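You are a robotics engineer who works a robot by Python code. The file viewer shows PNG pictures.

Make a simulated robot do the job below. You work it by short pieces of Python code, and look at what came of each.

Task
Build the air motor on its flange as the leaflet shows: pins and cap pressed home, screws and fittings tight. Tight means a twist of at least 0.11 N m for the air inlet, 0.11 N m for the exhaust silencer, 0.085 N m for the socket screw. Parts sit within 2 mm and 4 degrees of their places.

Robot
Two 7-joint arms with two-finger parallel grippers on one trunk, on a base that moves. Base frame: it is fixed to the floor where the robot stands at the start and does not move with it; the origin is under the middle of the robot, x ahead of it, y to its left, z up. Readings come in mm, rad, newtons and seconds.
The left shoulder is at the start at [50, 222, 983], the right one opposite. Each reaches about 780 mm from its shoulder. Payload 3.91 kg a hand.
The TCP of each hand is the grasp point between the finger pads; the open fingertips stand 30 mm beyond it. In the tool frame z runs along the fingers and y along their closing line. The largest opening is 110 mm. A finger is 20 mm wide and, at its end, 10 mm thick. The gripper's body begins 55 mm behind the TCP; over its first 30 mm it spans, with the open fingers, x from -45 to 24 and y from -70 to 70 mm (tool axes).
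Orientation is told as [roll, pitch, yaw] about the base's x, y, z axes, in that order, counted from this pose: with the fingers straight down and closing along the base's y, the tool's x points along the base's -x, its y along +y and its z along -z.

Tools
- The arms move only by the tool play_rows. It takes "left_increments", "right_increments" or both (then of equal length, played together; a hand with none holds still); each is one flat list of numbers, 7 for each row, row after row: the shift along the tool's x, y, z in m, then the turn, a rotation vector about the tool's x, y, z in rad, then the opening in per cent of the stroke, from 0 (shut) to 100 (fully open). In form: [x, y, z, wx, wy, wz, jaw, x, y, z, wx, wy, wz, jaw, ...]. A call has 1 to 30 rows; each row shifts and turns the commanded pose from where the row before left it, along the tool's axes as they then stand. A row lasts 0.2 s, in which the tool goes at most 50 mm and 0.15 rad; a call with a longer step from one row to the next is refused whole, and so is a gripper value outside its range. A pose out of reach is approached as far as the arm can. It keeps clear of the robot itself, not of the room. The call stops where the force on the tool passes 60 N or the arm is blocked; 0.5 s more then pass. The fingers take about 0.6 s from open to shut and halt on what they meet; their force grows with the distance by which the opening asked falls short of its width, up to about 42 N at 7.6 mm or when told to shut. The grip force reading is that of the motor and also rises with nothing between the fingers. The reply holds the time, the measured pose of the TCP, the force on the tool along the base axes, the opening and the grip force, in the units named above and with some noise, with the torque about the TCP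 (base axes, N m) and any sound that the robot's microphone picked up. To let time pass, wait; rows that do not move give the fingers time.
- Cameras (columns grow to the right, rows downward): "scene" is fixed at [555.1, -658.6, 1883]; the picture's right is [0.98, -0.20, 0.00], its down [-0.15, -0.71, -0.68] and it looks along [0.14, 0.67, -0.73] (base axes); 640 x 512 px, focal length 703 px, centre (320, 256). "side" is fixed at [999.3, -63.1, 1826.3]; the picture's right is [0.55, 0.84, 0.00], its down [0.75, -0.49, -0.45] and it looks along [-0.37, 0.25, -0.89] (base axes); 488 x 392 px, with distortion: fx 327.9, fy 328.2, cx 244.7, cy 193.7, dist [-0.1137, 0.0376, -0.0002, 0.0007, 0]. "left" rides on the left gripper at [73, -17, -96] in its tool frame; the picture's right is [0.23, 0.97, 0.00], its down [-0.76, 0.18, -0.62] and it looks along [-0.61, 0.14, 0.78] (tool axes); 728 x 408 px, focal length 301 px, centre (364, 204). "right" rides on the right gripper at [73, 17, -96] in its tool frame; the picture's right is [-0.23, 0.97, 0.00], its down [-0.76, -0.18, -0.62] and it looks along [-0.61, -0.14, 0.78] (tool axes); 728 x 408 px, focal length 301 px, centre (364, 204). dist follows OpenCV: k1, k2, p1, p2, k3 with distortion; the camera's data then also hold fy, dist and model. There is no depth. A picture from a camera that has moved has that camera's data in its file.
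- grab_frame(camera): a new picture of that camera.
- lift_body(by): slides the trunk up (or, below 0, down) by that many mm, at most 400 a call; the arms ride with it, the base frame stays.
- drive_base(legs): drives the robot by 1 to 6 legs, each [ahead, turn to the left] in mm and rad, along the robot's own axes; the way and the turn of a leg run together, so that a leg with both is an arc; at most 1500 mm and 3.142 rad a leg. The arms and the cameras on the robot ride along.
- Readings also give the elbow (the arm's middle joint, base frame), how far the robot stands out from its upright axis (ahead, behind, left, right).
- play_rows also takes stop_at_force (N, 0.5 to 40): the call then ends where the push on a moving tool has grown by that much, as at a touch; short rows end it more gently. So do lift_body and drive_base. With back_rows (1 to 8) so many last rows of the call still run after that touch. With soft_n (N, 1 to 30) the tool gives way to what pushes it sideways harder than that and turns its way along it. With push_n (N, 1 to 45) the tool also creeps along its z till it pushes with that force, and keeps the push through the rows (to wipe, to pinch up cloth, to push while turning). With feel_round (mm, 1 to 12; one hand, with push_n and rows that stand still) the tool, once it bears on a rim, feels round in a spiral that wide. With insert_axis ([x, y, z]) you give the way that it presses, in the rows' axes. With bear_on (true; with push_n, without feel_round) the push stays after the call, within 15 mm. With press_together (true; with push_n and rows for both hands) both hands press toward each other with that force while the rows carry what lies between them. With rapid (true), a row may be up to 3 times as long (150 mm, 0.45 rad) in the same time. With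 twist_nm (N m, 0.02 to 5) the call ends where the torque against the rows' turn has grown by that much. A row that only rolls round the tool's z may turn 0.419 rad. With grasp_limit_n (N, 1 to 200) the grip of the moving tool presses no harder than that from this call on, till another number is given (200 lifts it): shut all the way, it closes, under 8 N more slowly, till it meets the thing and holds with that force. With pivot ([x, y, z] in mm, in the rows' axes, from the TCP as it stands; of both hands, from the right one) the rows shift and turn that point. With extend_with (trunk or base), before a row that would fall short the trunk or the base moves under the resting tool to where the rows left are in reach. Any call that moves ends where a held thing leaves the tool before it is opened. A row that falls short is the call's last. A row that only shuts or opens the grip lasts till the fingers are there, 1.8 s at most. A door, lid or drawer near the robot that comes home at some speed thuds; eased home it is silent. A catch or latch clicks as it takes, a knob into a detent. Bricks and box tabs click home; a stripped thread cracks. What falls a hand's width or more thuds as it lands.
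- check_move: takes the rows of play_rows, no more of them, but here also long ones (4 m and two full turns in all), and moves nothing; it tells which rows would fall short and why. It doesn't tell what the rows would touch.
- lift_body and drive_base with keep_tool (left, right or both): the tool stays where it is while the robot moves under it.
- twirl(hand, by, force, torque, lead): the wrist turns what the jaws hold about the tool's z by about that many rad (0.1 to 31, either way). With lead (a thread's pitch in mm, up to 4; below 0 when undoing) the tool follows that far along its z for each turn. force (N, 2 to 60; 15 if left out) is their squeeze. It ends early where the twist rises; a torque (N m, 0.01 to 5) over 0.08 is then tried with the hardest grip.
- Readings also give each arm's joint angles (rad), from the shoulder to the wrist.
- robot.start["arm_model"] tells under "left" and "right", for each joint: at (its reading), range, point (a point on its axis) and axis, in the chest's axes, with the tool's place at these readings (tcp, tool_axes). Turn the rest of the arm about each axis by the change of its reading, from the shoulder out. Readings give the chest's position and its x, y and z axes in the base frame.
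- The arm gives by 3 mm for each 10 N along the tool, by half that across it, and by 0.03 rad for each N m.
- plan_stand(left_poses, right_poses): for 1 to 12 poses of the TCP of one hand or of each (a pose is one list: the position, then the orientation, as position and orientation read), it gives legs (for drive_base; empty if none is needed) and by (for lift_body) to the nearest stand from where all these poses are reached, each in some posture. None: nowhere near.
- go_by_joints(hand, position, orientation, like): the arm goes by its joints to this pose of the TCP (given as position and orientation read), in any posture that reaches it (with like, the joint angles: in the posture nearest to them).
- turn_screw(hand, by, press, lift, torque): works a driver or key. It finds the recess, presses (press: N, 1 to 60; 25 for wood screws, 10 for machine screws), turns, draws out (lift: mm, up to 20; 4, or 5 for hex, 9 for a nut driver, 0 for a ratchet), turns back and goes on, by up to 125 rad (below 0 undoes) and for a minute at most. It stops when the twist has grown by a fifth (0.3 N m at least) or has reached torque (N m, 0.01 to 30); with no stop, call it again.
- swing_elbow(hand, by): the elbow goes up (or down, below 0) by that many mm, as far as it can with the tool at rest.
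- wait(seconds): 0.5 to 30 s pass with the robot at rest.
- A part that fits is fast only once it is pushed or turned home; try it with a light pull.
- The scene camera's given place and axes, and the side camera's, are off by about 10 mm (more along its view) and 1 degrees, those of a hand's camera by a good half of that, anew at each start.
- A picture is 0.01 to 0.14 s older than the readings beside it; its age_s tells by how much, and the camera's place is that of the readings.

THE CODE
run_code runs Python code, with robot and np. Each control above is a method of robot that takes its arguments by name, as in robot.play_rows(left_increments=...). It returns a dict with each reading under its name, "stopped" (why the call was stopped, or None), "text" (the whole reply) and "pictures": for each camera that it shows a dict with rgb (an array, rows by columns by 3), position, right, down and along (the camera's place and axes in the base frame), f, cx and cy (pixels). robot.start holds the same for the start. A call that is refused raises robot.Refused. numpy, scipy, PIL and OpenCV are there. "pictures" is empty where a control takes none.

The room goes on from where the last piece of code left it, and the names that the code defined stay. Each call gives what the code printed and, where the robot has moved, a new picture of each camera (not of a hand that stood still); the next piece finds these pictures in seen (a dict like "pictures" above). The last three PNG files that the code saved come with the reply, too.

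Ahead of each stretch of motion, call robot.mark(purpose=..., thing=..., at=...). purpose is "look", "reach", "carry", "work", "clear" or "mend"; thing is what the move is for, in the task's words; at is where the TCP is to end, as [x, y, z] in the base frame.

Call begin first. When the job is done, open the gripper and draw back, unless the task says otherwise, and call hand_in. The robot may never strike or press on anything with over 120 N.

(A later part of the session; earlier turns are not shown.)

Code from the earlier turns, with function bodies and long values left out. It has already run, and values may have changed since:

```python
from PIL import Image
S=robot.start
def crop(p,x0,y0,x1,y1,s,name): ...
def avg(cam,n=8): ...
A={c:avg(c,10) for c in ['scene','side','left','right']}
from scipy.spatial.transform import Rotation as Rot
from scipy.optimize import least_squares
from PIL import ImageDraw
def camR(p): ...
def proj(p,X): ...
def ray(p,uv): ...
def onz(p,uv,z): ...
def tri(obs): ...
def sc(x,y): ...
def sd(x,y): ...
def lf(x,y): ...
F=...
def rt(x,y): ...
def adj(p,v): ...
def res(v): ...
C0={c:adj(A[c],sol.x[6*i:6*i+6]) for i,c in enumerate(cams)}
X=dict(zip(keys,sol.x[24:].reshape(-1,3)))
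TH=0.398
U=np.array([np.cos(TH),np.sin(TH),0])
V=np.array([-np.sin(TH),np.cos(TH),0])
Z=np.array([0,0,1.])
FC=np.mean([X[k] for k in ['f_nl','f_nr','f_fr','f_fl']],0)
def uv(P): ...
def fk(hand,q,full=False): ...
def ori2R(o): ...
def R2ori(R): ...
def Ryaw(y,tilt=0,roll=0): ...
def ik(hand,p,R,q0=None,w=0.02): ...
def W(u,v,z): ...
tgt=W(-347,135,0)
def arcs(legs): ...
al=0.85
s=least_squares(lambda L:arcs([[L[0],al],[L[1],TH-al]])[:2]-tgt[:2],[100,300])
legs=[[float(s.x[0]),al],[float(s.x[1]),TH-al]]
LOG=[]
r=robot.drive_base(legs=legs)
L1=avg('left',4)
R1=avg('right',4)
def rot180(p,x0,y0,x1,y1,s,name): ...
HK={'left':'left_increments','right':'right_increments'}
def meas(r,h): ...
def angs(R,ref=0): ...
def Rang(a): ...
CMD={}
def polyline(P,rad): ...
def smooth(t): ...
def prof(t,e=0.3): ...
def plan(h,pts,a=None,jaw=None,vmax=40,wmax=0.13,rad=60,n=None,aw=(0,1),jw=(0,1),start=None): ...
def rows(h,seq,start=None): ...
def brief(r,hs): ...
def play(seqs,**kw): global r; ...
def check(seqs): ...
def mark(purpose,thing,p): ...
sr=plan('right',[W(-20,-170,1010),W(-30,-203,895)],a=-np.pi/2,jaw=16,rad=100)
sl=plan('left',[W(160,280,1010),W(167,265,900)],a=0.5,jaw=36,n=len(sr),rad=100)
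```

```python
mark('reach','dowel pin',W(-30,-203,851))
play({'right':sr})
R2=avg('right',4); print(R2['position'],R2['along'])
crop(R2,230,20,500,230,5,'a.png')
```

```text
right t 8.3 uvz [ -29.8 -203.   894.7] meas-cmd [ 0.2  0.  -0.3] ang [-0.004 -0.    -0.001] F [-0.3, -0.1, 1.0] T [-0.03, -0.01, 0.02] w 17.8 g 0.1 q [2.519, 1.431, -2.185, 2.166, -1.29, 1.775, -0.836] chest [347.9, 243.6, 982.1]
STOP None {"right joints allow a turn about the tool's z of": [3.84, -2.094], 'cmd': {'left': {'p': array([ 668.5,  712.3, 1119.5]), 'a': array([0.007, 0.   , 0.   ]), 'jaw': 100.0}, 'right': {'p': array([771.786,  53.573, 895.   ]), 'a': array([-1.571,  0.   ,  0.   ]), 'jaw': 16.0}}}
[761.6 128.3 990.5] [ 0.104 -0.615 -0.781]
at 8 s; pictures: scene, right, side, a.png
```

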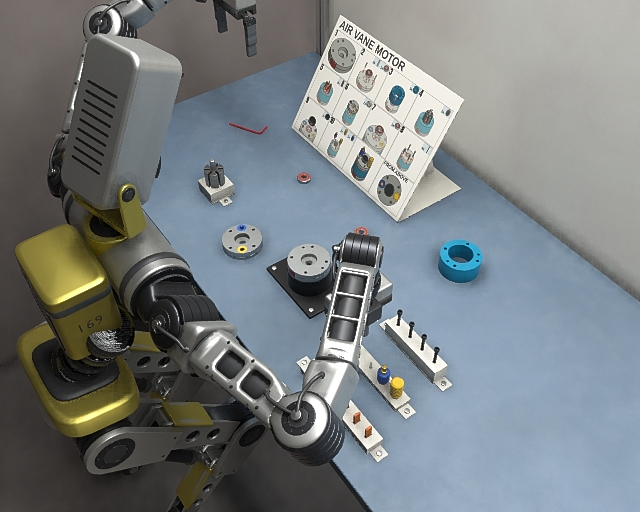

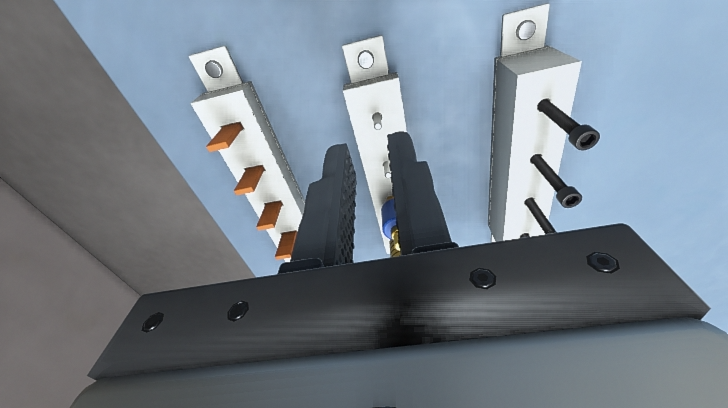

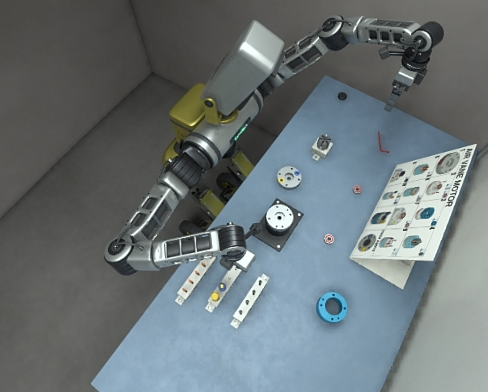

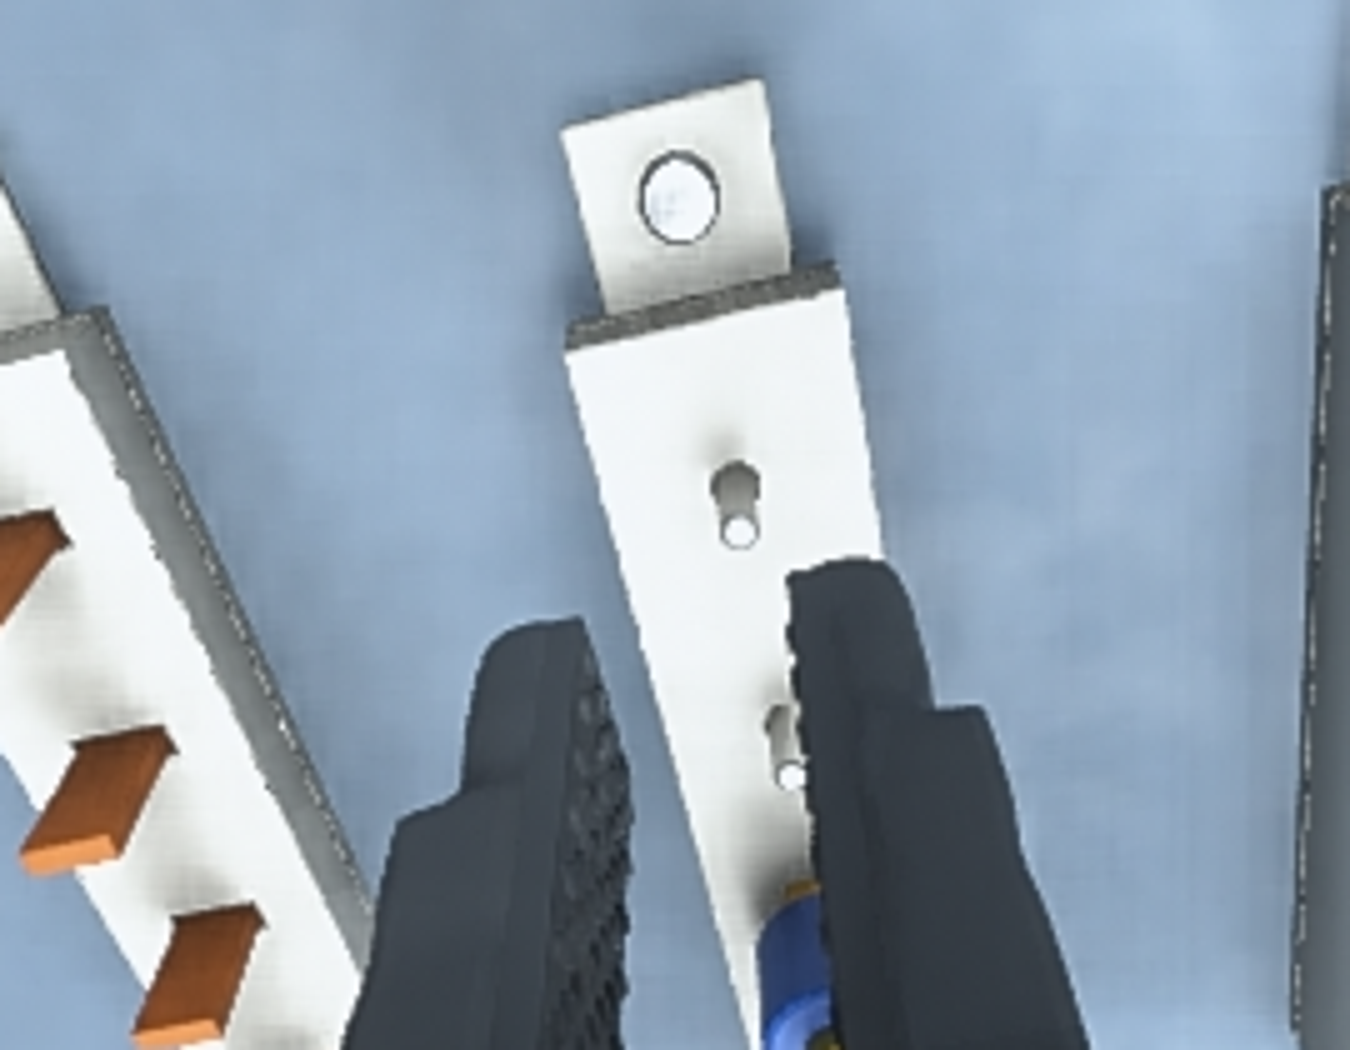

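```python
def tiles(items,name,half=14,s=12,cols=4,gamma=1.0):
    # items: (picture,(u,v),label); grid ticks each 5 px in continuous coordinates
    T=[]
    for it in items:
        p,(u,v),lab=it[:3]
        im=p['rgb'].astype(np.float32)
        x0=int(round(u))-half; y0=int(round(v))-half
        pad=np.pad(im,((60,60),(60,60),(0,0)),mode='edge')
        c=pad[y0+60:y0+60+2*half,x0+60:x0+60+2*half]
        c=(c/255)**gamma; c=(c-c.min())/(c.max()-c.min()+1e-6)*255
        I=Image.fromarray(c.astype(np.uint8)).resize((2*half*s,2*half*s),Image.BICUBIC); d=ImageDraw.Draw(I)
        for g in range(-(-x0//5)*5,x0+2*half,5): d.line([((g-x0)*s,0),((g-x0)*s,8)],fill='red'); d.text(((g-x0)*s+2,8),str(g),fill='red')
        for g in range(-(-y0//5)*5,y0+2*half,5): d.line([(0,(g-y0)*s),(8,(g-y0)*s)],fill='red'); d.text((10,(g-y0)*s-5),str(g),fill='red')
        cx,cy=(u-x0)*s,(v-y0)*s
        d.line([(cx-7,cy),(cx+7,cy)],fill='lime'); d.line([(cx,cy-7),(cx,cy+7)],fill='lime'); d.text((2*half*s-90,2*half*s-14),lab,fill='magenta')
        T.append(I)
    w=2*half*s; rws=-(-len(T)//cols); O=Image.new('RGB',(cols*(w+4),rws*(w+4)))
    for i,I in enumerate(T): O.paste(I,((i%cols)*(w+4),(i//cols)*(w+4)))
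    O.save(name)
tiles([(R1,(257.3,162.3),'R -n'),(R1,(272.5,191.5),'R -f'),(R1,(489.5,113.3),'R +n'),(R1,(488.3,149.5),'R +f'),
(R2,(346.4,143.5),'R2 -n'),(R2,(356,176),'R2 -f'),(R2,(387.2,135),'R2 +n'),(R2,(378,126.3),'pin1'),
(A['left'],(238.5,111),'L -n'),(A['left'],(240,149),'L -f'),(A['left'],(483,162.5),'L +n'),(A['left'],(466.3,193.5),'L +f')],'a.png')
crop(R2,170,0,620,270,3.5,'b.png')
```

```text
at 8 s; pictures: a.png, b.png
```

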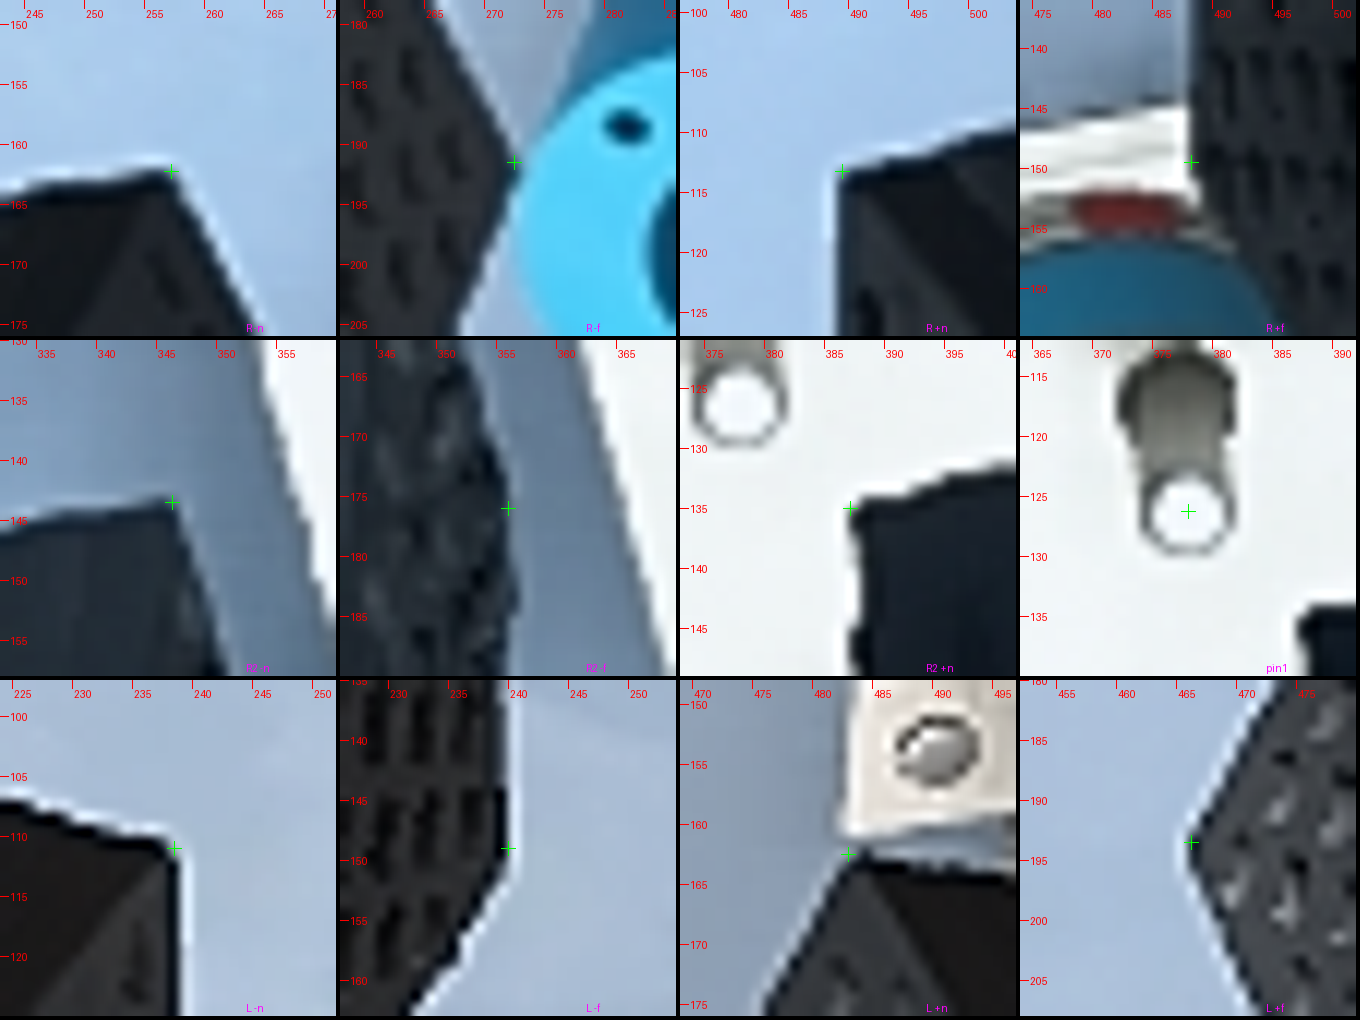

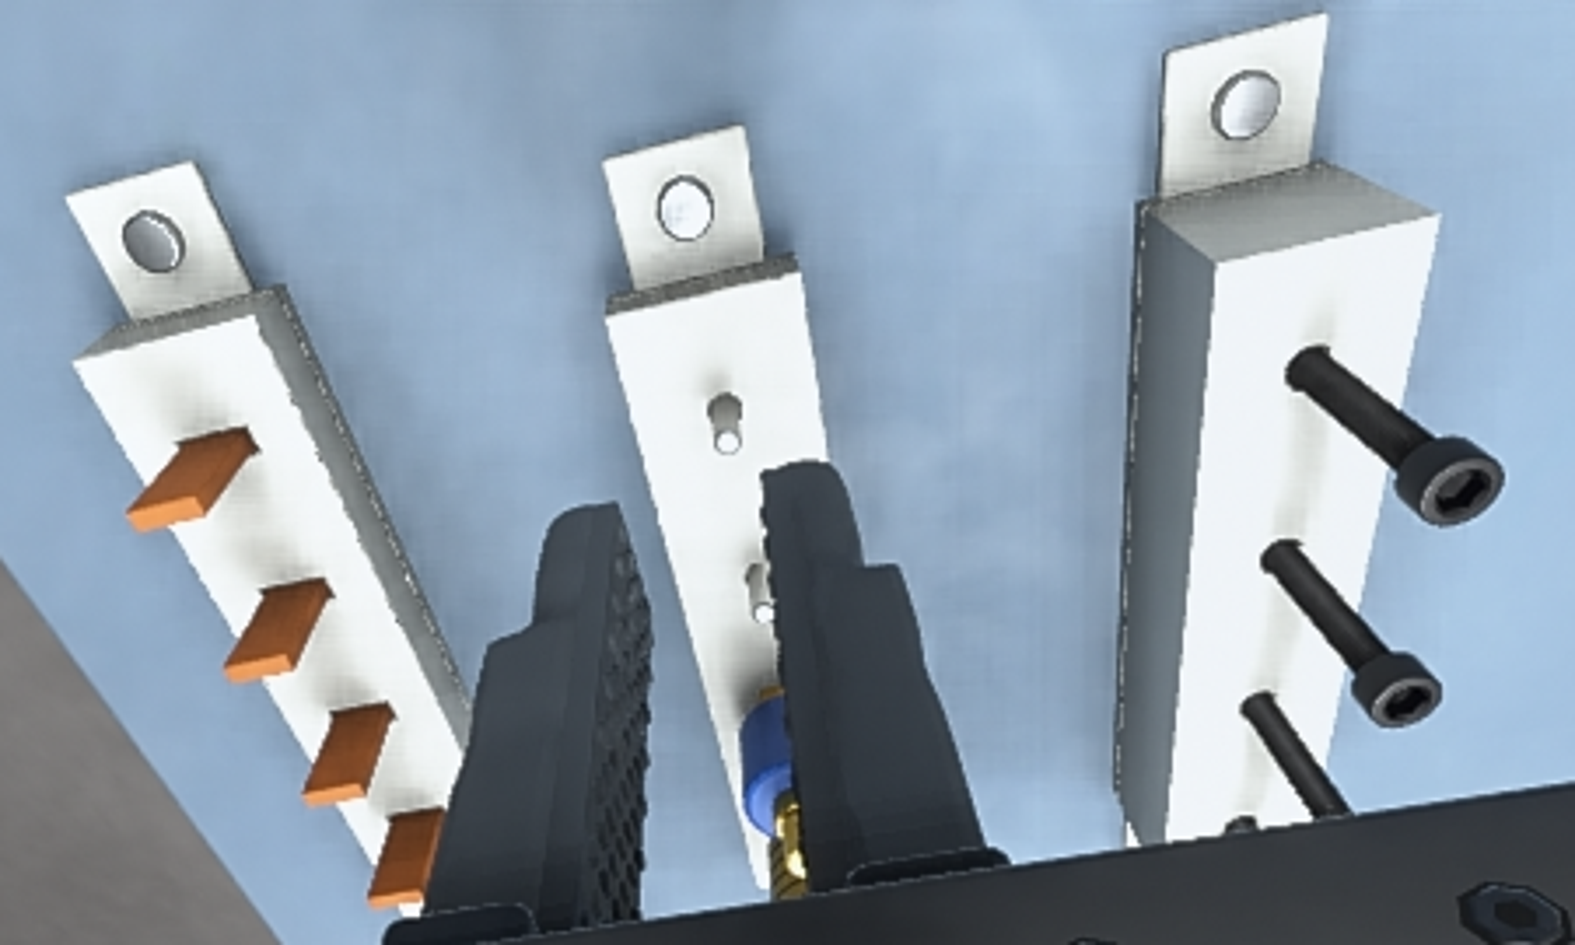

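```python
def orth(R): u_,s_,vt=np.linalg.svd(R); return u_@vt
def nominal(sg):
    al=np.array([-0.6063,-sg*0.1417,0.7825]); ri=np.array([-sg*0.2276,0.9737,0]); dn=np.cross(al,ri)
    return np.array([73,sg*17,-96.]),orth(np.array([ri,dn,al]).T)
NOM={'right':nominal(1),'left':nominal(-1)}
def toolpose_from_pic(p,h):
    t,Rc=NOM[h]; R=camR(p)@Rc.T; return p['position']-R@t,R
VIEWS={}
def addview(name,h,pic,rd,sig=(0.45,0.0015)):
    p1,Ra=toolpose_from_pic(pic,h); p2,Rb=meas(rd,h)
    VIEWS[name]=dict(h=h,pic=pic,p=(p1+p2)/2,R=orth(Ra+Rb),sig=sig,w=rd[h+'_width'])
    return (p1-p2).round(2),Rot.from_matrix(Ra@Rb.T).as_rotvec().round(4)
print(addview('left','left',A['left'],S,(1.5,0.003)),addview('right','right',A['right'],S,(1.5,0.003)))
print(addview('L1','left',L1,LOG[0]),addview('R1','right',R1,LOG[0]),addview('R2','right',R2,LOG[1]))
OBS=[]
for k,o in F.items():
    for c,u_ in o.items():
        if k in('pin1','pin2','s1','s4','v1','v6','blu','yel','rot_top'): sg=0.7
        else: sg=0.25
        OBS.append((c,k,np.array(u_),sg))
def ob(view,fn,d,sg=0.25):
    for k,u_ in d.items(): OBS.append((view,k,np.array(fn(*u_) if fn else u_,float),sg))
def cr(x0,y0,s): return lambda x,y: np.array([x0+x/s,y0+y/s])
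ob('R1',cr(60,0,4.5),dict(bolt_fr=(1054,239),bolt_fl=(1476,134),f_pr=(1090,127),f_fr=(1141,183),f_fl=(1319,138),f_pl=(1338,62),b1=(1476,537),c1=(1123,862),c2=(1121,954),c3=(1041,962),c4=(1003,942),c5=(999,849),c6=(1037,834),pbL=(637,56),sbL=(768,366)))
ob('R1',cr(60,0,4.5),dict(pin1=(503,94),pin2=(395,124),s1=(594,459),s2=(496,483),s4=(299,528),yel=(118,201),blu=(218,176),pr_fl=(623,133),sr_nl=(681,355),sr_fl=(725,447)),0.5)
ob('R1',None,dict(b2=(531.2,89.8)),0.5); ob('L1',None,dict(b2=(208.3,41.3)),0.5)
ob('R2',cr(170,0,3.5),dict(vbL=(152,242),pbL=(685,210),sbL=(1248,105),pin2=(763,612),pr_nl=(605,318),pr_fl=(802,272),sr_nl=(1217,264),sr_fl=(1441,214),s1=(1459,491),s2=(1405,700),v1=(167,513)),0.35)
ob('R2',None,dict(pin1=(377.9,126.4)),0.2)
ob('scene',sc,dict(vbL=(456,888),pbL=(632,817),vbR=(756,1253),pbR=(868,1083),sbR=(1014,973)),0.35)
ob('side',sd,dict(vbL=(309,913),pbL=(411,1005),sbL=(524,1088),vbR=(100,1203),pbR=(250,1238),sbR=(377,1319)),0.4)
ob('right',rt,dict(vbL=(457,464),pbL=(497,596),sbL=(544,702)),0.4)
ob('R1',cr(60,0,4.5),dict(pr_nl=(556,2)),0.8)
# finger pad corners: hand, width, side(y), near(+1)/far(-1), uv, sigma
FING=[('right',110.1,-1,1,(257.2,162.0),.3),('right',110.1,-1,-1,(273.0,191.8),.5),('right',110.1,1,1,(489.1,113.2),.3),('right',110.1,1,-1,(488.2,150),1.0),
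('right',17.7,-1,1,(346.4,143.2),.3),('right',17.7,1,1,(387.0,135),.4),
('left',110.2,-1,1,(238.9,111),.3),('left',110.2,-1,-1,(240.2,150),.7),('left',110.2,1,1,(483,162.4),.3),('left',110.2,1,-1,(465.9,193.5),.5)]
GROUPS=[['bolt_nl','bolt_nr','bolt_fr','bolt_fl'],['f_nl','f_nr','f_pr','f_fr','f_fl','f_pl'],['e_y','e_b','e_1','e_2','e_3','e_4'],['c1','c2','c3','c4','c5','c6'],['b1','b2'],['s1','s2','s4'],['v1','v6'],['pin1','pin2'],['vbL','vbR','pbL','pbR','sbL','sbR'],['pr_nl','pr_fl'],['sr_nl','sr_fl']]
EXT={h:np.zeros(6) for h in NOM}
def ext(h,v=None):
    v=EXT[h] if v is None else v
    t,Rc=NOM[h]; return t+v[:3],Rot.from_rotvec(v[3:]).as_matrix()@Rc
def handcam(h,p,R,v=None,pic=None):
    t,Rc=ext(h,v); Rw=R@Rc
    d=dict(position=p+R@t,right=Rw[:,0],down=Rw[:,1],along=Rw[:,2],f=301.1,cx=364.,cy=204.)
    if pic is not None: d['rgb']=pic['rgb']
    return d
def toolcam(h,pic=None): return handcam(h,np.zeros(3),np.eye(3),pic=pic)
CAM=dict(C0); FG=np.array([10,30,0.])
def bundle(verbose=True):
    global FG,COV
    vs=list(VIEWS); ks=sorted({o[1] for o in OBS})
    for v in vs:
        if v not in CAM or v in('left','right'): CAM[v]=handcam(VIEWS[v]['h'],VIEWS[v]['p'],VIEWS[v]['R'])
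    for k in ks:
        if k not in X: X[k]=tri([(CAM[o[0]],o[2]) for o in OBS if o[1]==k])[0]
    n0=27+6*len(vs); ki={k:i for i,k in enumerate(ks)}
    byv={v:[o for o in OBS if o[0]==v] for v in vs+['scene','side']}
    byv={v:(np.array([ki[o[1]] for o in L],int),np.array([o[2] for o in L]),np.array([o[3] for o in L])) for v,L in byv.items() if L}
    def cams_(x):
        C={'scene':adj(A['scene'],x[0:6]),'side':adj(A['side'],x[6:12])}; E={'left':x[12:18],'right':x[18:24]}
        for i,v in enumerate(vs):
            w=VIEWS[v]; d=x[27+6*i:33+6*i]
            C[v]=handcam(w['h'],w['p']+d[:3],Rot.from_rotvec(d[3:]).as_matrix()@w['R'],E[w['h']],w['pic'])
        return C,E
    def res(x):
        C,E=cams_(x); P=x[n0:].reshape(-1,3); o=[]
        for v,(ii,u_,sg) in byv.items(): o.append(((proj(C[v],P[ii])-u_)/sg[:,None]).ravel())
        xn,zt,dy=x[24:27]
        TC={h:handcam(h,np.zeros(3),np.eye(3),E[h]) for h in E}
        for h,w,sy,sx,u_,sg in FING: o.append((proj(TC[h],[sx*xn,sy*(w/2+dy),zt])[0]-u_)/sg)
        o+=[x[0:3]/8,x[3:6]/.012,x[6:9]/8,x[9:12]/.012,x[12:15]/3.5,x[15:18]/.007,x[18:21]/3.5,x[21:24]/.007,(x[24:27]-[10,30,0])/[.4,.4,.4]]
        for i,v in enumerate(vs): d=x[27+6*i:33+6*i]; o+=[d[:3]/VIEWS[v]['sig'][0],d[3:]/VIEWS[v]['sig'][1]]
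        for g in GROUPS:
            z=np.array([P[ki[k],2] for k in g if k in ki])
            if len(z): o.append((z-z.mean())/0.08)
        return np.concatenate(o)
    x0=np.r_[np.zeros(12),EXT['left'],EXT['right'],FG,np.zeros(6*len(vs)),np.array([X[k] for k in ks]).ravel()]
    sc_=np.r_[np.tile([1,1,1,.002,.002,.002],4),1,1,1,np.tile([1,1,1,.002,.002,.002],len(vs)),np.ones(3*len(ks))]
    s=least_squares(res,x0,x_scale=sc_,loss='soft_l1',f_scale=2.0)
    C,E=cams_(s.x); CAM.update(C); EXT.update(E); FG=s.x[24:27]
    for k in ks: X[k]=s.x[n0:].reshape(-1,3)[ki[k]]
    sdv=np.sqrt(np.diag(np.linalg.inv(s.jac.T@s.jac)))
    for i,v in enumerate(vs): d=s.x[27+6*i:33+6*i]; VIEWS[v]['d']=d
    if verbose:
        print('cost',s.cost,len(s.fun),'FG',FG); 
        for j,h in enumerate(('left','right')): print(h,EXT[h][:3],EXT[h][3:]*1000,'+-',sdv[12+6*j:15+6*j],sdv[15+6*j:18+6*j]*1000)
        for v in vs: print(v,VIEWS[v]['d'][:3].round(2),(VIEWS[v]['d'][3:]*1000).round(1))
        for o in OBS:
            e=proj(CAM[o[0]],X[o[1]])[0]-o[2]
            if np.abs(e).max()>2.5*o[3]: print(' bad',o[0],o[1],e.round(2))
        print([ (proj(toolcam(h),[sx*FG[0],sy*(w/2+FG[2]),FG[1]])[0]-u_).round(1).tolist() for h,w,sy,sx,u_,sg in FING])
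    return ks
ks=bundle()
for k in ks: print(k,uv(X[k]).round(1),end='; ')
```

```text
(array([ 1.24,  0.31, -0.59]), array([ 0.   , -0.001, -0.001])) (array([-0.  , -0.11, -1.3 ]), array([ 0.001,  0.   , -0.001]))
(array([-0.28,  1.6 , -1.7 ]), array([0.001, 0.   , 0.   ])) (array([-0.35,  1.05, -1.28]), array([-0.001, -0.   ,  0.002])) (array([ 2.18,  0.53, -0.06]), array([-0.001, -0.002,  0.002]))
cost 47.498387909886134 420 FG [ 9.507 30.058  0.91 ]
left [-4.222  0.655  2.501] [-5.799 -3.135  2.02 ] +- [0.454 0.512 0.557] [2.798 2.988 1.9  ]
right [ 0.926 -2.619 -3.52 ] [  7.247 -10.07   -1.556] +- [0.398 0.32  0.569] [1.783 2.073 1.539]
left [ 0.32  0.51 -0.51] [ 0.7 -0.5 -0. ]
right [-0.19  1.47  0.44] [-0.7 -1.9  1.5]
L1 [-0.03  0.01 -0.01] [ 0.1  0.1 -0. ]
R1 [ 0.11 -0.28 -0.03] [-0.2  0.2  0.2]
R2 [-0.09  0.1  -0.02] [-0.3  0.4  0.6]
 bad right blu [0.08 2.56]
[[-0.0, -0.1], [-0.1, -0.1], [0.1, 0.2], [-0.2, 0.4], [0.1, 0.0], [-0.1, -0.2], [0.0, -0.0], [-0.1, 0.2], [0.0, -0.0], [-0.2, 0.1]]
b1 [175.2  44.7 809.8]; b2 [176.1 266.7 809.8]; blu [ -25.2 -279.2  855.4]; bolt_fl [ 48.9  66.4 810.4]; bolt_fr [ 48.5 -68.8 810.4]; bolt_nl [-36.1  66.5 810.4]; bolt_nr [-36.5 -68.3 810.4]; c1 [ 266.7 -117.4  840.2]; c2 [ 313.3 -134.1  840.2]; c3 [ 310.4 -169.2  840.2]; c4 [ 296.3 -181.2  840.2]; c5 [ 250.  -163.6  840.2]; c6 [ 246.7 -146.1  840.2]; e_1 [-84.8 160.2 820.6]; e_2 [-59.5 203.  820.6]; e_3 [-16.9 177.9 820.6]; e_4 [-41.9 135.4 820.6]; e_b [-34.7 197.  820.6]; e_y [-67.1 141.6 820.6]; f_fl [ 30.8  23.6 870. ]; f_fr [ 30.6 -25.7 870. ]; f_nl [-18.5  23.7 870. ]; f_nr [-18.9 -25.3 870. ]; f_pl [ 15.2  32.5 870. ]; f_pr [ 15.  -34.9 870. ]; pbL [ -24.6 -173.9  804.2]; pbR [ -25.4 -347.5  804.2]; pin1 [ -24.7 -207.   824.4]; pin2 [ -25.  -242.7  824.4]; pr_fl [  -7.4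 -186.5  810.1]; pr_nl [ -41.6 -186.4  810.1]; rot_bolt [-12.4 307.6 804.1]; rot_top [-11.1 349.3 893.7]; s1 [  64.9 -210.   875.8]; s2 [  64.8 -243.6  875.8]; s4 [  64.4 -311.8  875.8]; sbL [  65.4 -179.3  804.2]; sbR [  64.8 -342.8  804.2]; sr_fl [  80.7 -191.8  833.8]; sr_nl [  50.7 -191.6  833.8]; v1 [-114.1 -190.2  842.2]; v6 [-114.9 -349.5  842.2]; vbL [-114.5 -158.3  804.2]; vbR [-115.4 -382.2  804.2]; yel [ -25.5 -314.5  852.9];
at 8 s; pictures: none, as the robot has not moved
```

```python
def brief(r,hs):
    for h in hs:
        p,R=meas(r,h); c=CMD[h]
        print(h,'t',r['t'],'uvz',uv(p).round(1),'meas-cmd',np.array([(p-c['p'])@U,(p-c['p'])@V,(p-c['p'])[2]]).round(1),'ang',(angs(R,c['a'][0])-c['a']).round(3),'F',r[h+'_contact_force'],'T',r[h+'_ft_torque'],'w',r[h+'_width'],'g',r[h+'_finger_force'],'q',r[h+'_joint angles'],'chz',r['chest position'][2])
    known=('stopped','text','t','pictures','trunk travel left (down, up)','robot x, y, heading','stands out','chest position','chest axes','cmd')
    ex={k:v for k,v in r.items() if k not in known and 'joints allow' not in k and not (k.split('_')[0] in('left','right') and k.split('_',1)[1] in ('position','orientation','contact_force','ft_torque','width','finger_force','joint angles','elbow'))}
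    if r['stopped'] or ex: print('>>',r['stopped'],ex)
off=VIEWS['R2']['p']+VIEWS['R2']['d'][:3]-CMD['right']['p']; print(off)
g=X['pin1']+Z*23-off*0.6
play({'right':plan('right',[g+Z*15,g],jaw=12,vmax=18)})
R3=avg('right',3); print(addview('R3','right',R3,r))
crop(R3,170,0,620,270,3.5,'b.png')
CAM['R3']=handcam('right',VIEWS['R3']['p'],VIEWS['R3']['R'],pic=R3)
def show(view,names,name='a.png',**kw):
    c=dict(CAM[view]); c['rgb']=(VIEWS[view]['pic'] if view in VIEWS else A[view])['rgb']
    it=[(c,proj(c,X[k])[0],k) for k in names]
    it=[i for i in it if 0<i[1][0]<728 and 0<i[1][1]<408]
    print({i[2]:i[1].round(1).tolist() for i in it}); tiles(it,name,**kw)
show('R3',['pin1','pbL','sbL','vbL','s1','pr_nl','pr_fl','sr_nl','sr_fl','v1','pin2'])
```

```text
[ 1.216  0.493 -0.345]
right t 9.5 uvz [ -24.6 -208.3  846.8] meas-cmd [ 0.9 -1.3 -0.8] ang [-0.004 -0.    -0.001] F [0.6, -0.4, -0.4] T [0.01, -0.01, 0.0] w 14.0 g 0.1 q [2.405, 1.475, -2.234, 2.194, -1.414, 1.665, -0.859] chz 982.1
(array([-0.19,  0.25, -0.16]), array([-0.   , -0.002,  0.002]))
{'pin1': [370.4, 162.6], 'pbL': [354.4, 78.0], 'sbL': [564.8, 40.2], 'vbL': [159.3, 89.7], 's1': [667.2, 202.7], 'pr_nl': [325.6, 117.0], 'pr_fl': [397.4, 100.9], 'sr_nl': [557.2, 102.3], 'sr_fl': [646.0, 84.0], 'v1': [160.9, 192.0], 'pin2': [384.0, 218.0]}
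at 10 s; pictures: scene, right, side, b.png, a.png
```

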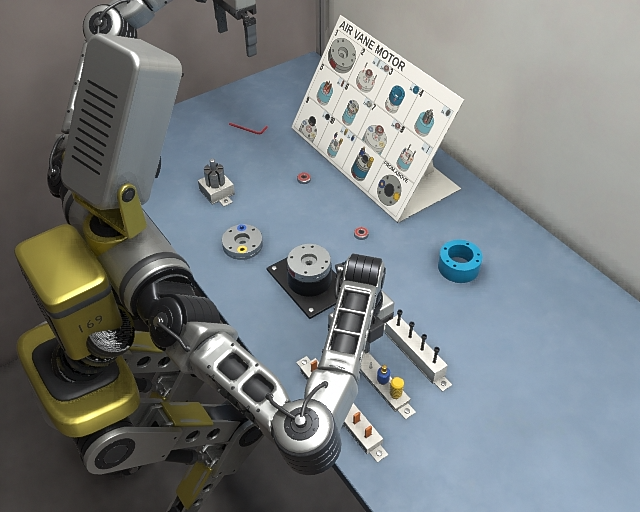

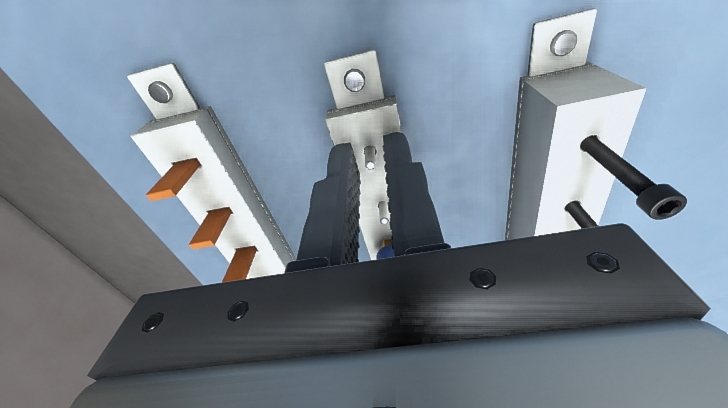

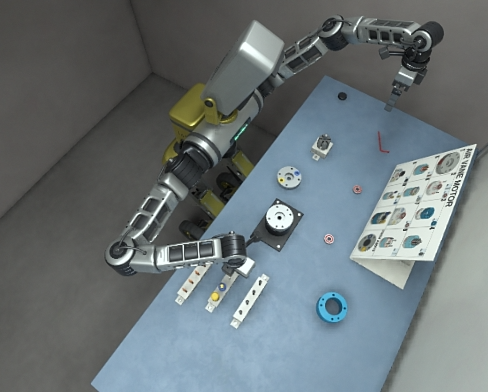

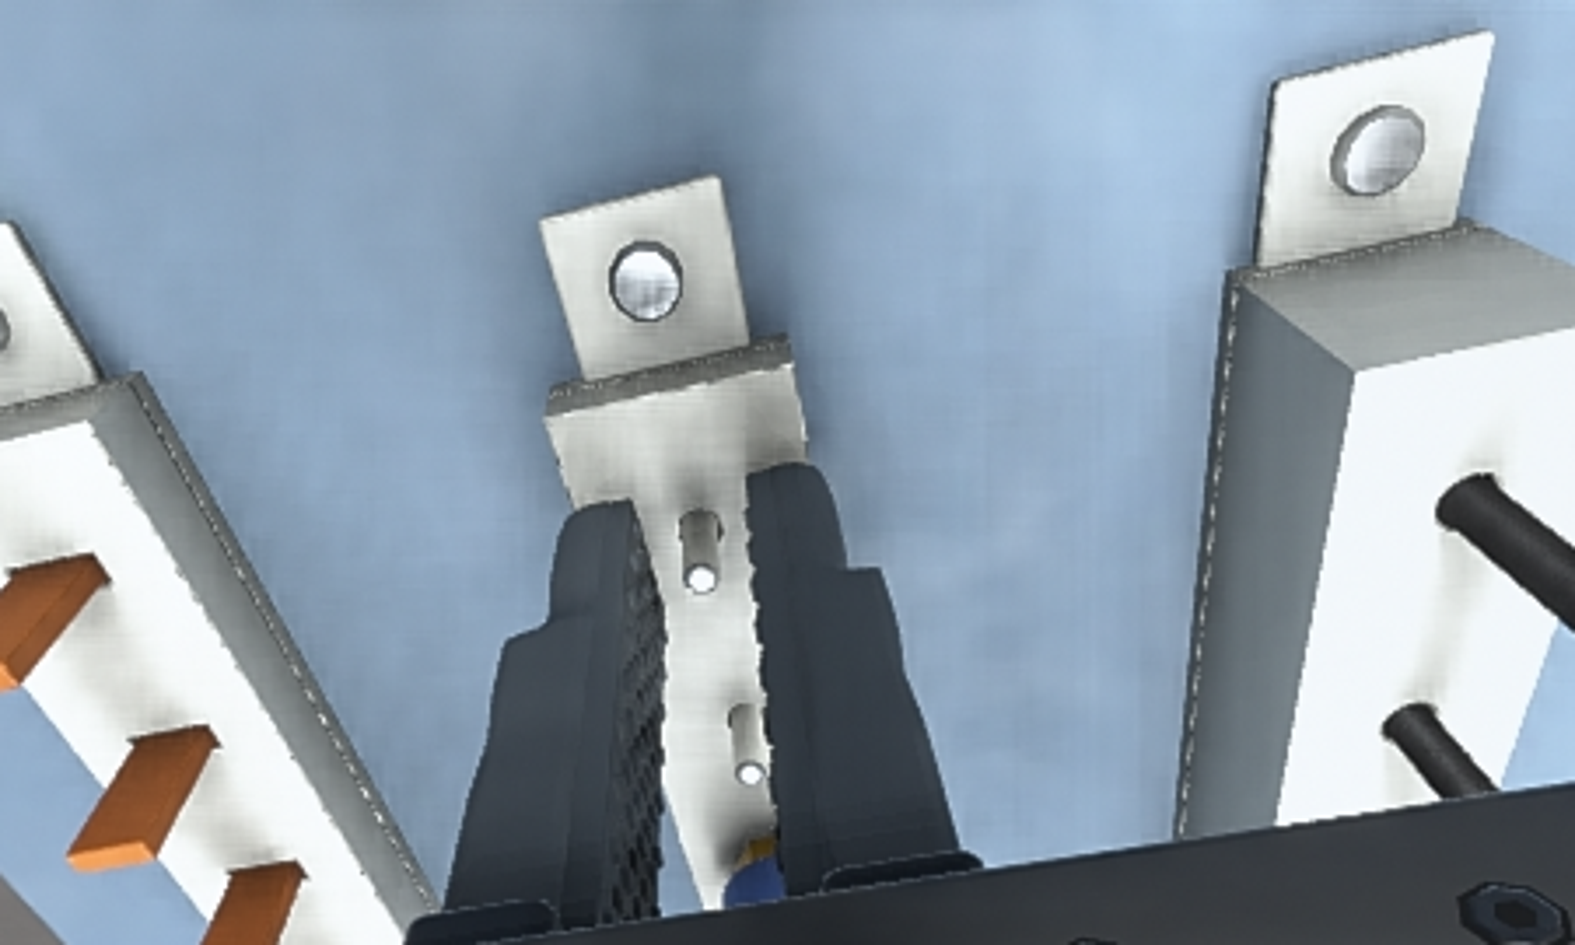

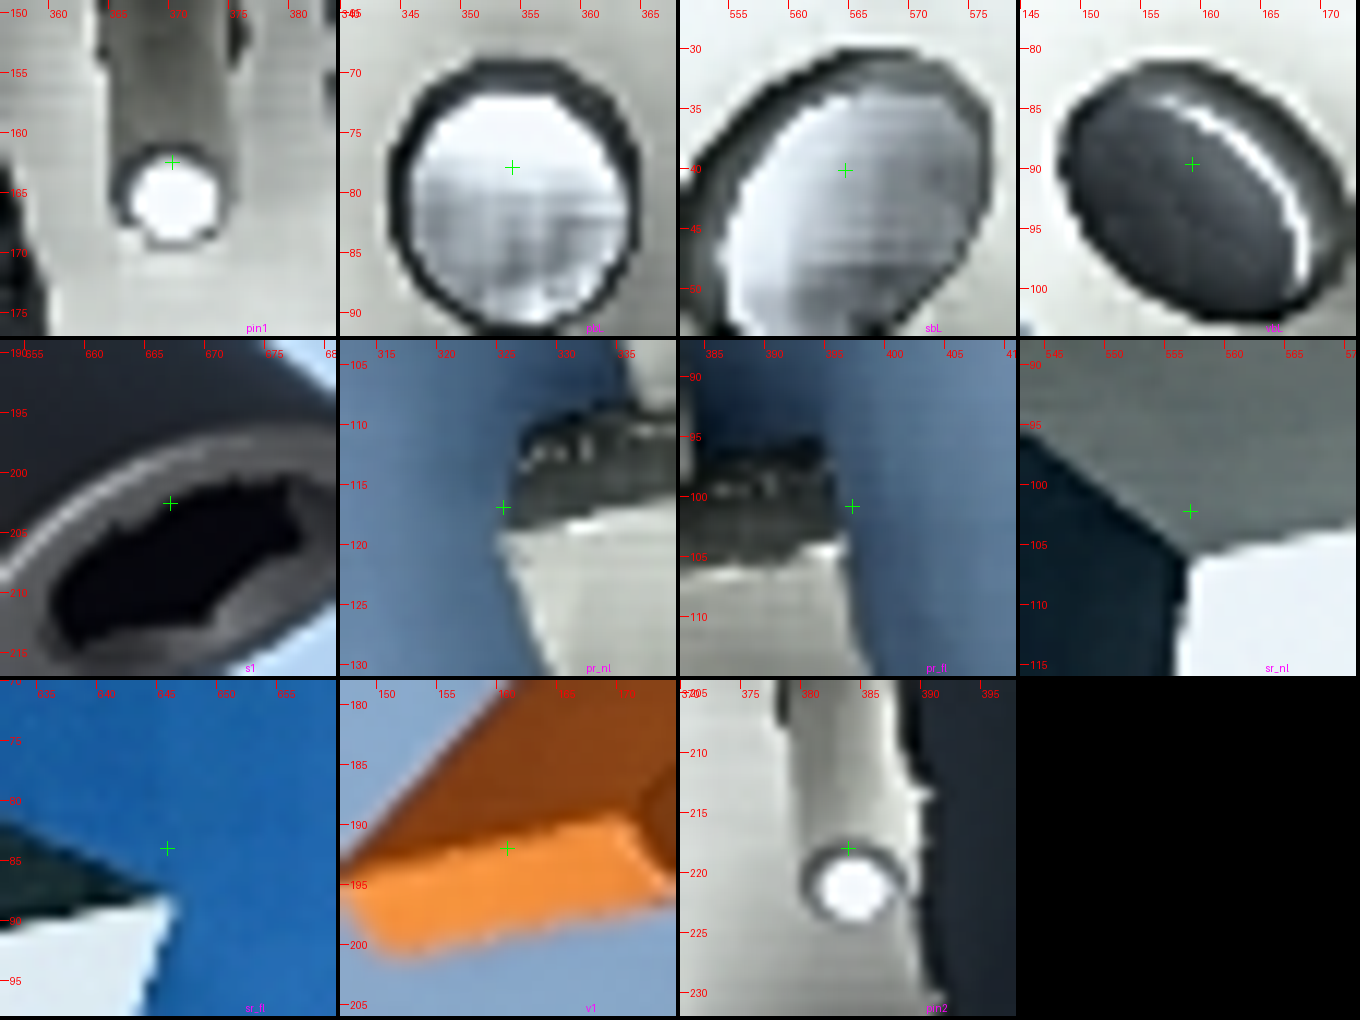

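```python
ob('R3',None,dict(pin1=(370.5,165.6),pin2=(384.4,221.3)),0.2)
ob('R3',None,dict(pbL=(354.6,81.0),sbL=(565.8,43.3),vbL=(158.6,93.0),s1=(667.3,207.2),pr_nl=(325.1,119.1),pr_fl=(396.7,103.4),sr_nl=(557.0,106.4),sr_fl=(646.7,88.0),v1=(161.3,195.3)),0.35)
for v in ('R1','R2','R3','L1'): VIEWS[v]['sig']=(0.6,0.0012)
ks=bundle()
def vpose(v):
    w=VIEWS[v]; return w['p']+w['d'][:3],Rot.from_rotvec(w['d'][3:]).as_matrix()@w['R']
def intool(v,P): p,R=vpose(v); return (np.array(P)-p)@R
for v,c in (('R1',dict(p=np.array(LOG[0]['right_position']),a=np.array([0.405-TH,0,0]))),('R2',LOG[1]['cmd']['right']),('R3',LOG[2]['cmd']['right'])):
    p,R=vpose(v); print(v,(p-c['p']).round(2),(angs(R,c['a'][0])-c['a']).round(4))
print('pin in tool',intool('R3',X['pin1']))
for k in ks: print(k,uv(X[k]).round(1),end='; ')
```

```text
cost 55.12646755466052 448 FG [ 9.514 30.059  0.92 ]
left [-4.151  0.885  2.445] [-4.456 -3.396  2.651] +- [0.452 0.515 0.557] [2.815 2.982 1.906]
right [ 0.986 -2.529 -3.509] [  7.766 -10.408  -1.352] +- [0.386 0.306 0.569] [1.714 1.984 1.497]
left [ 0.53  0.42 -0.35] [ 1.2 -0.6  0.1]
right [-0.13  1.45  0.59] [-0.5 -2.2  1.5]
L1 [-0.02 -0.07  0.01] [-0.1  0.  -0. ]
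R1 [ 0.16 -0.55  0.06] [-0.3  0.2  0.1]
R2 [-0.04 -0.26  0.35] [-0.1  0.3  0.6]
R3 [-0.14  0.64 -0.62] [-0.2 -0.  -0.2]
 bad right blu [0.08 2.53]
[[-0.0, -0.1], [-0.1, -0.1], [0.1, 0.2], [-0.2, 0.4], [0.1, 0.0], [-0.1, -0.2], [0.0, -0.0], [-0.1, 0.2], [0.0, -0.1], [-0.2, 0.2]]
R1 [-0.02 -0.03 -0.58] [ 0.001 -0.001  0.002]
R2 [1.26 0.13 0.02] [-0.003  0.001 -0.001]
R3 [ 1.07 -0.08 -1.5 ] [-0.004  0.001 -0.   ]
pin in tool [ 0.419 -0.177 20.804]
b1 [175.1  44.2 810.2]; b2 [176.  266.1 810.2]; blu [ -25.3 -279.4  855.9]; bolt_fl [ 48.9  65.9 810.9]; bolt_fr [ 48.4 -69.2 810.9]; bolt_nl [-36.1  66.1 810.9]; bolt_nr [-36.5 -68.7 810.9]; c1 [ 266.5 -117.8  840.7]; c2 [ 313.1 -134.5  840.7]; c3 [ 310.2 -169.6  840.7]; c4 [ 296.1 -181.6  840.7]; c5 [ 249.8 -164.   840.7]; c6 [ 246.5 -146.4  840.7]; e_1 [-84.8 159.8 821. ]; e_2 [-59.5 202.5 821. ]; e_3 [-16.9 177.5 821. ]; e_4 [-41.9 135.  821. ]; e_b [-34.6 196.5 821. ]; e_y [-67.1 141.2 821. ]; f_fl [ 30.8  23.2 870.4]; f_fr [ 30.5 -26.1 870.4]; f_nl [-18.5  23.3 870.4]; f_nr [-18.9 -25.6 870.4]; f_pl [ 15.2  32.1 870.4]; f_pr [ 14.9 -35.2 870.4]; pbL [ -24.6 -174.2  804.9]; pbR [ -25.5 -347.7  804.9]; pin1 [ -24.7 -207.1  825.3]; pin2 [ -25.  -243.1  825.3]; pr_fl [  -7.6 -187.1  809.2]; pr_nl [ -42.  -186.9  809.2]; rot_bolt [-12.4 307.  804.5]; rot_top [-11.1 348.8 894. ]; s1 [  64.9 -210.4  875.9]; s2 [  64.9 -244.1  875.9]; s4 [  64.3 -312.2  875.9]; sbL [  65.3 -179.6  804.9]; sbR [  64.6 -343.1  804.9]; sr_fl [  80.5 -192.1  834.4]; sr_nl [  50.3 -191.9  834.4]; v1 [-114.2 -190.6  842.5]; v6 [-114.9 -349.6  842.5]; vbL [-114.5 -158.6  804.9]; vbR [-115.5 -382.4  804.9]; yel [ -25.5 -314.7  853.4];
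at 10 s; pictures: none, as the robot has not moved
```

```python
def hold(h,jaw=None,n=1):
    c=dict(CMD[h]); 
    if jaw is not None: c['jaw']=float(jaw)
    return [dict(c) for i in range(n)]
play({'right':hold('right',0)})
R4=avg('right',2)
tp=X['f_pr']+Z*51
mark('carry','dowel pin',X['f_pr']+Z*33)
c=CMD['right']['p']
play({'right':plan('right',[c+Z*70,tp+Z*25,tp-np.array([1,0,-1])],vmax=35,rad=40)})
R5=avg('right',3); print(addview('R5','right',R5,r,(0.6,0.0012)))
CAM['R5']=handcam('right',VIEWS['R5']['p'],VIEWS['R5']['R'],pic=R5)
crop(R5,230,0,500,230,5,'b.png')
tiles([(R4,(368,150),'R4'),(R5,(368,150),'R5')],'a.png',half=25,s=12,cols=2,gamma=0.6)
```

```text
right t 10.1 uvz [ -25.5 -207.5  847.7] meas-cmd [ 0.  -0.5  0.1] ang [-0.004 -0.    -0.001] F [0.3, 0.5, 0.2] T [0.04, 0.0, 0.02] w 3.4 g 41.9 q [2.407, 1.473, -2.232, 2.194, -1.412, 1.669, -0.859] chz 982.1
>> None {'left_mean force': [0.13, 0.27, -0.4], 'right_mean force': [-0.09, -0.31, -0.19]}
right t 12.7 uvz [ 15.1 -35.2 922.2] meas-cmd [ 1.  -0.4 -0.2] ang [-0.004 -0.    -0.001] F [0.2, 0.2, -0.1] T [0.0, 0.03, -0.01] w 3.4 g 41.8 q [2.314, 0.81, -1.988, 2.046, -1.063, 1.491, -0.452] chz 982.5
(array([-1.23, -1.04, -1.92]), array([-0.002, -0.001,  0.002]))
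at 13 s; pictures: scene, right, side, b.png, a.png
```

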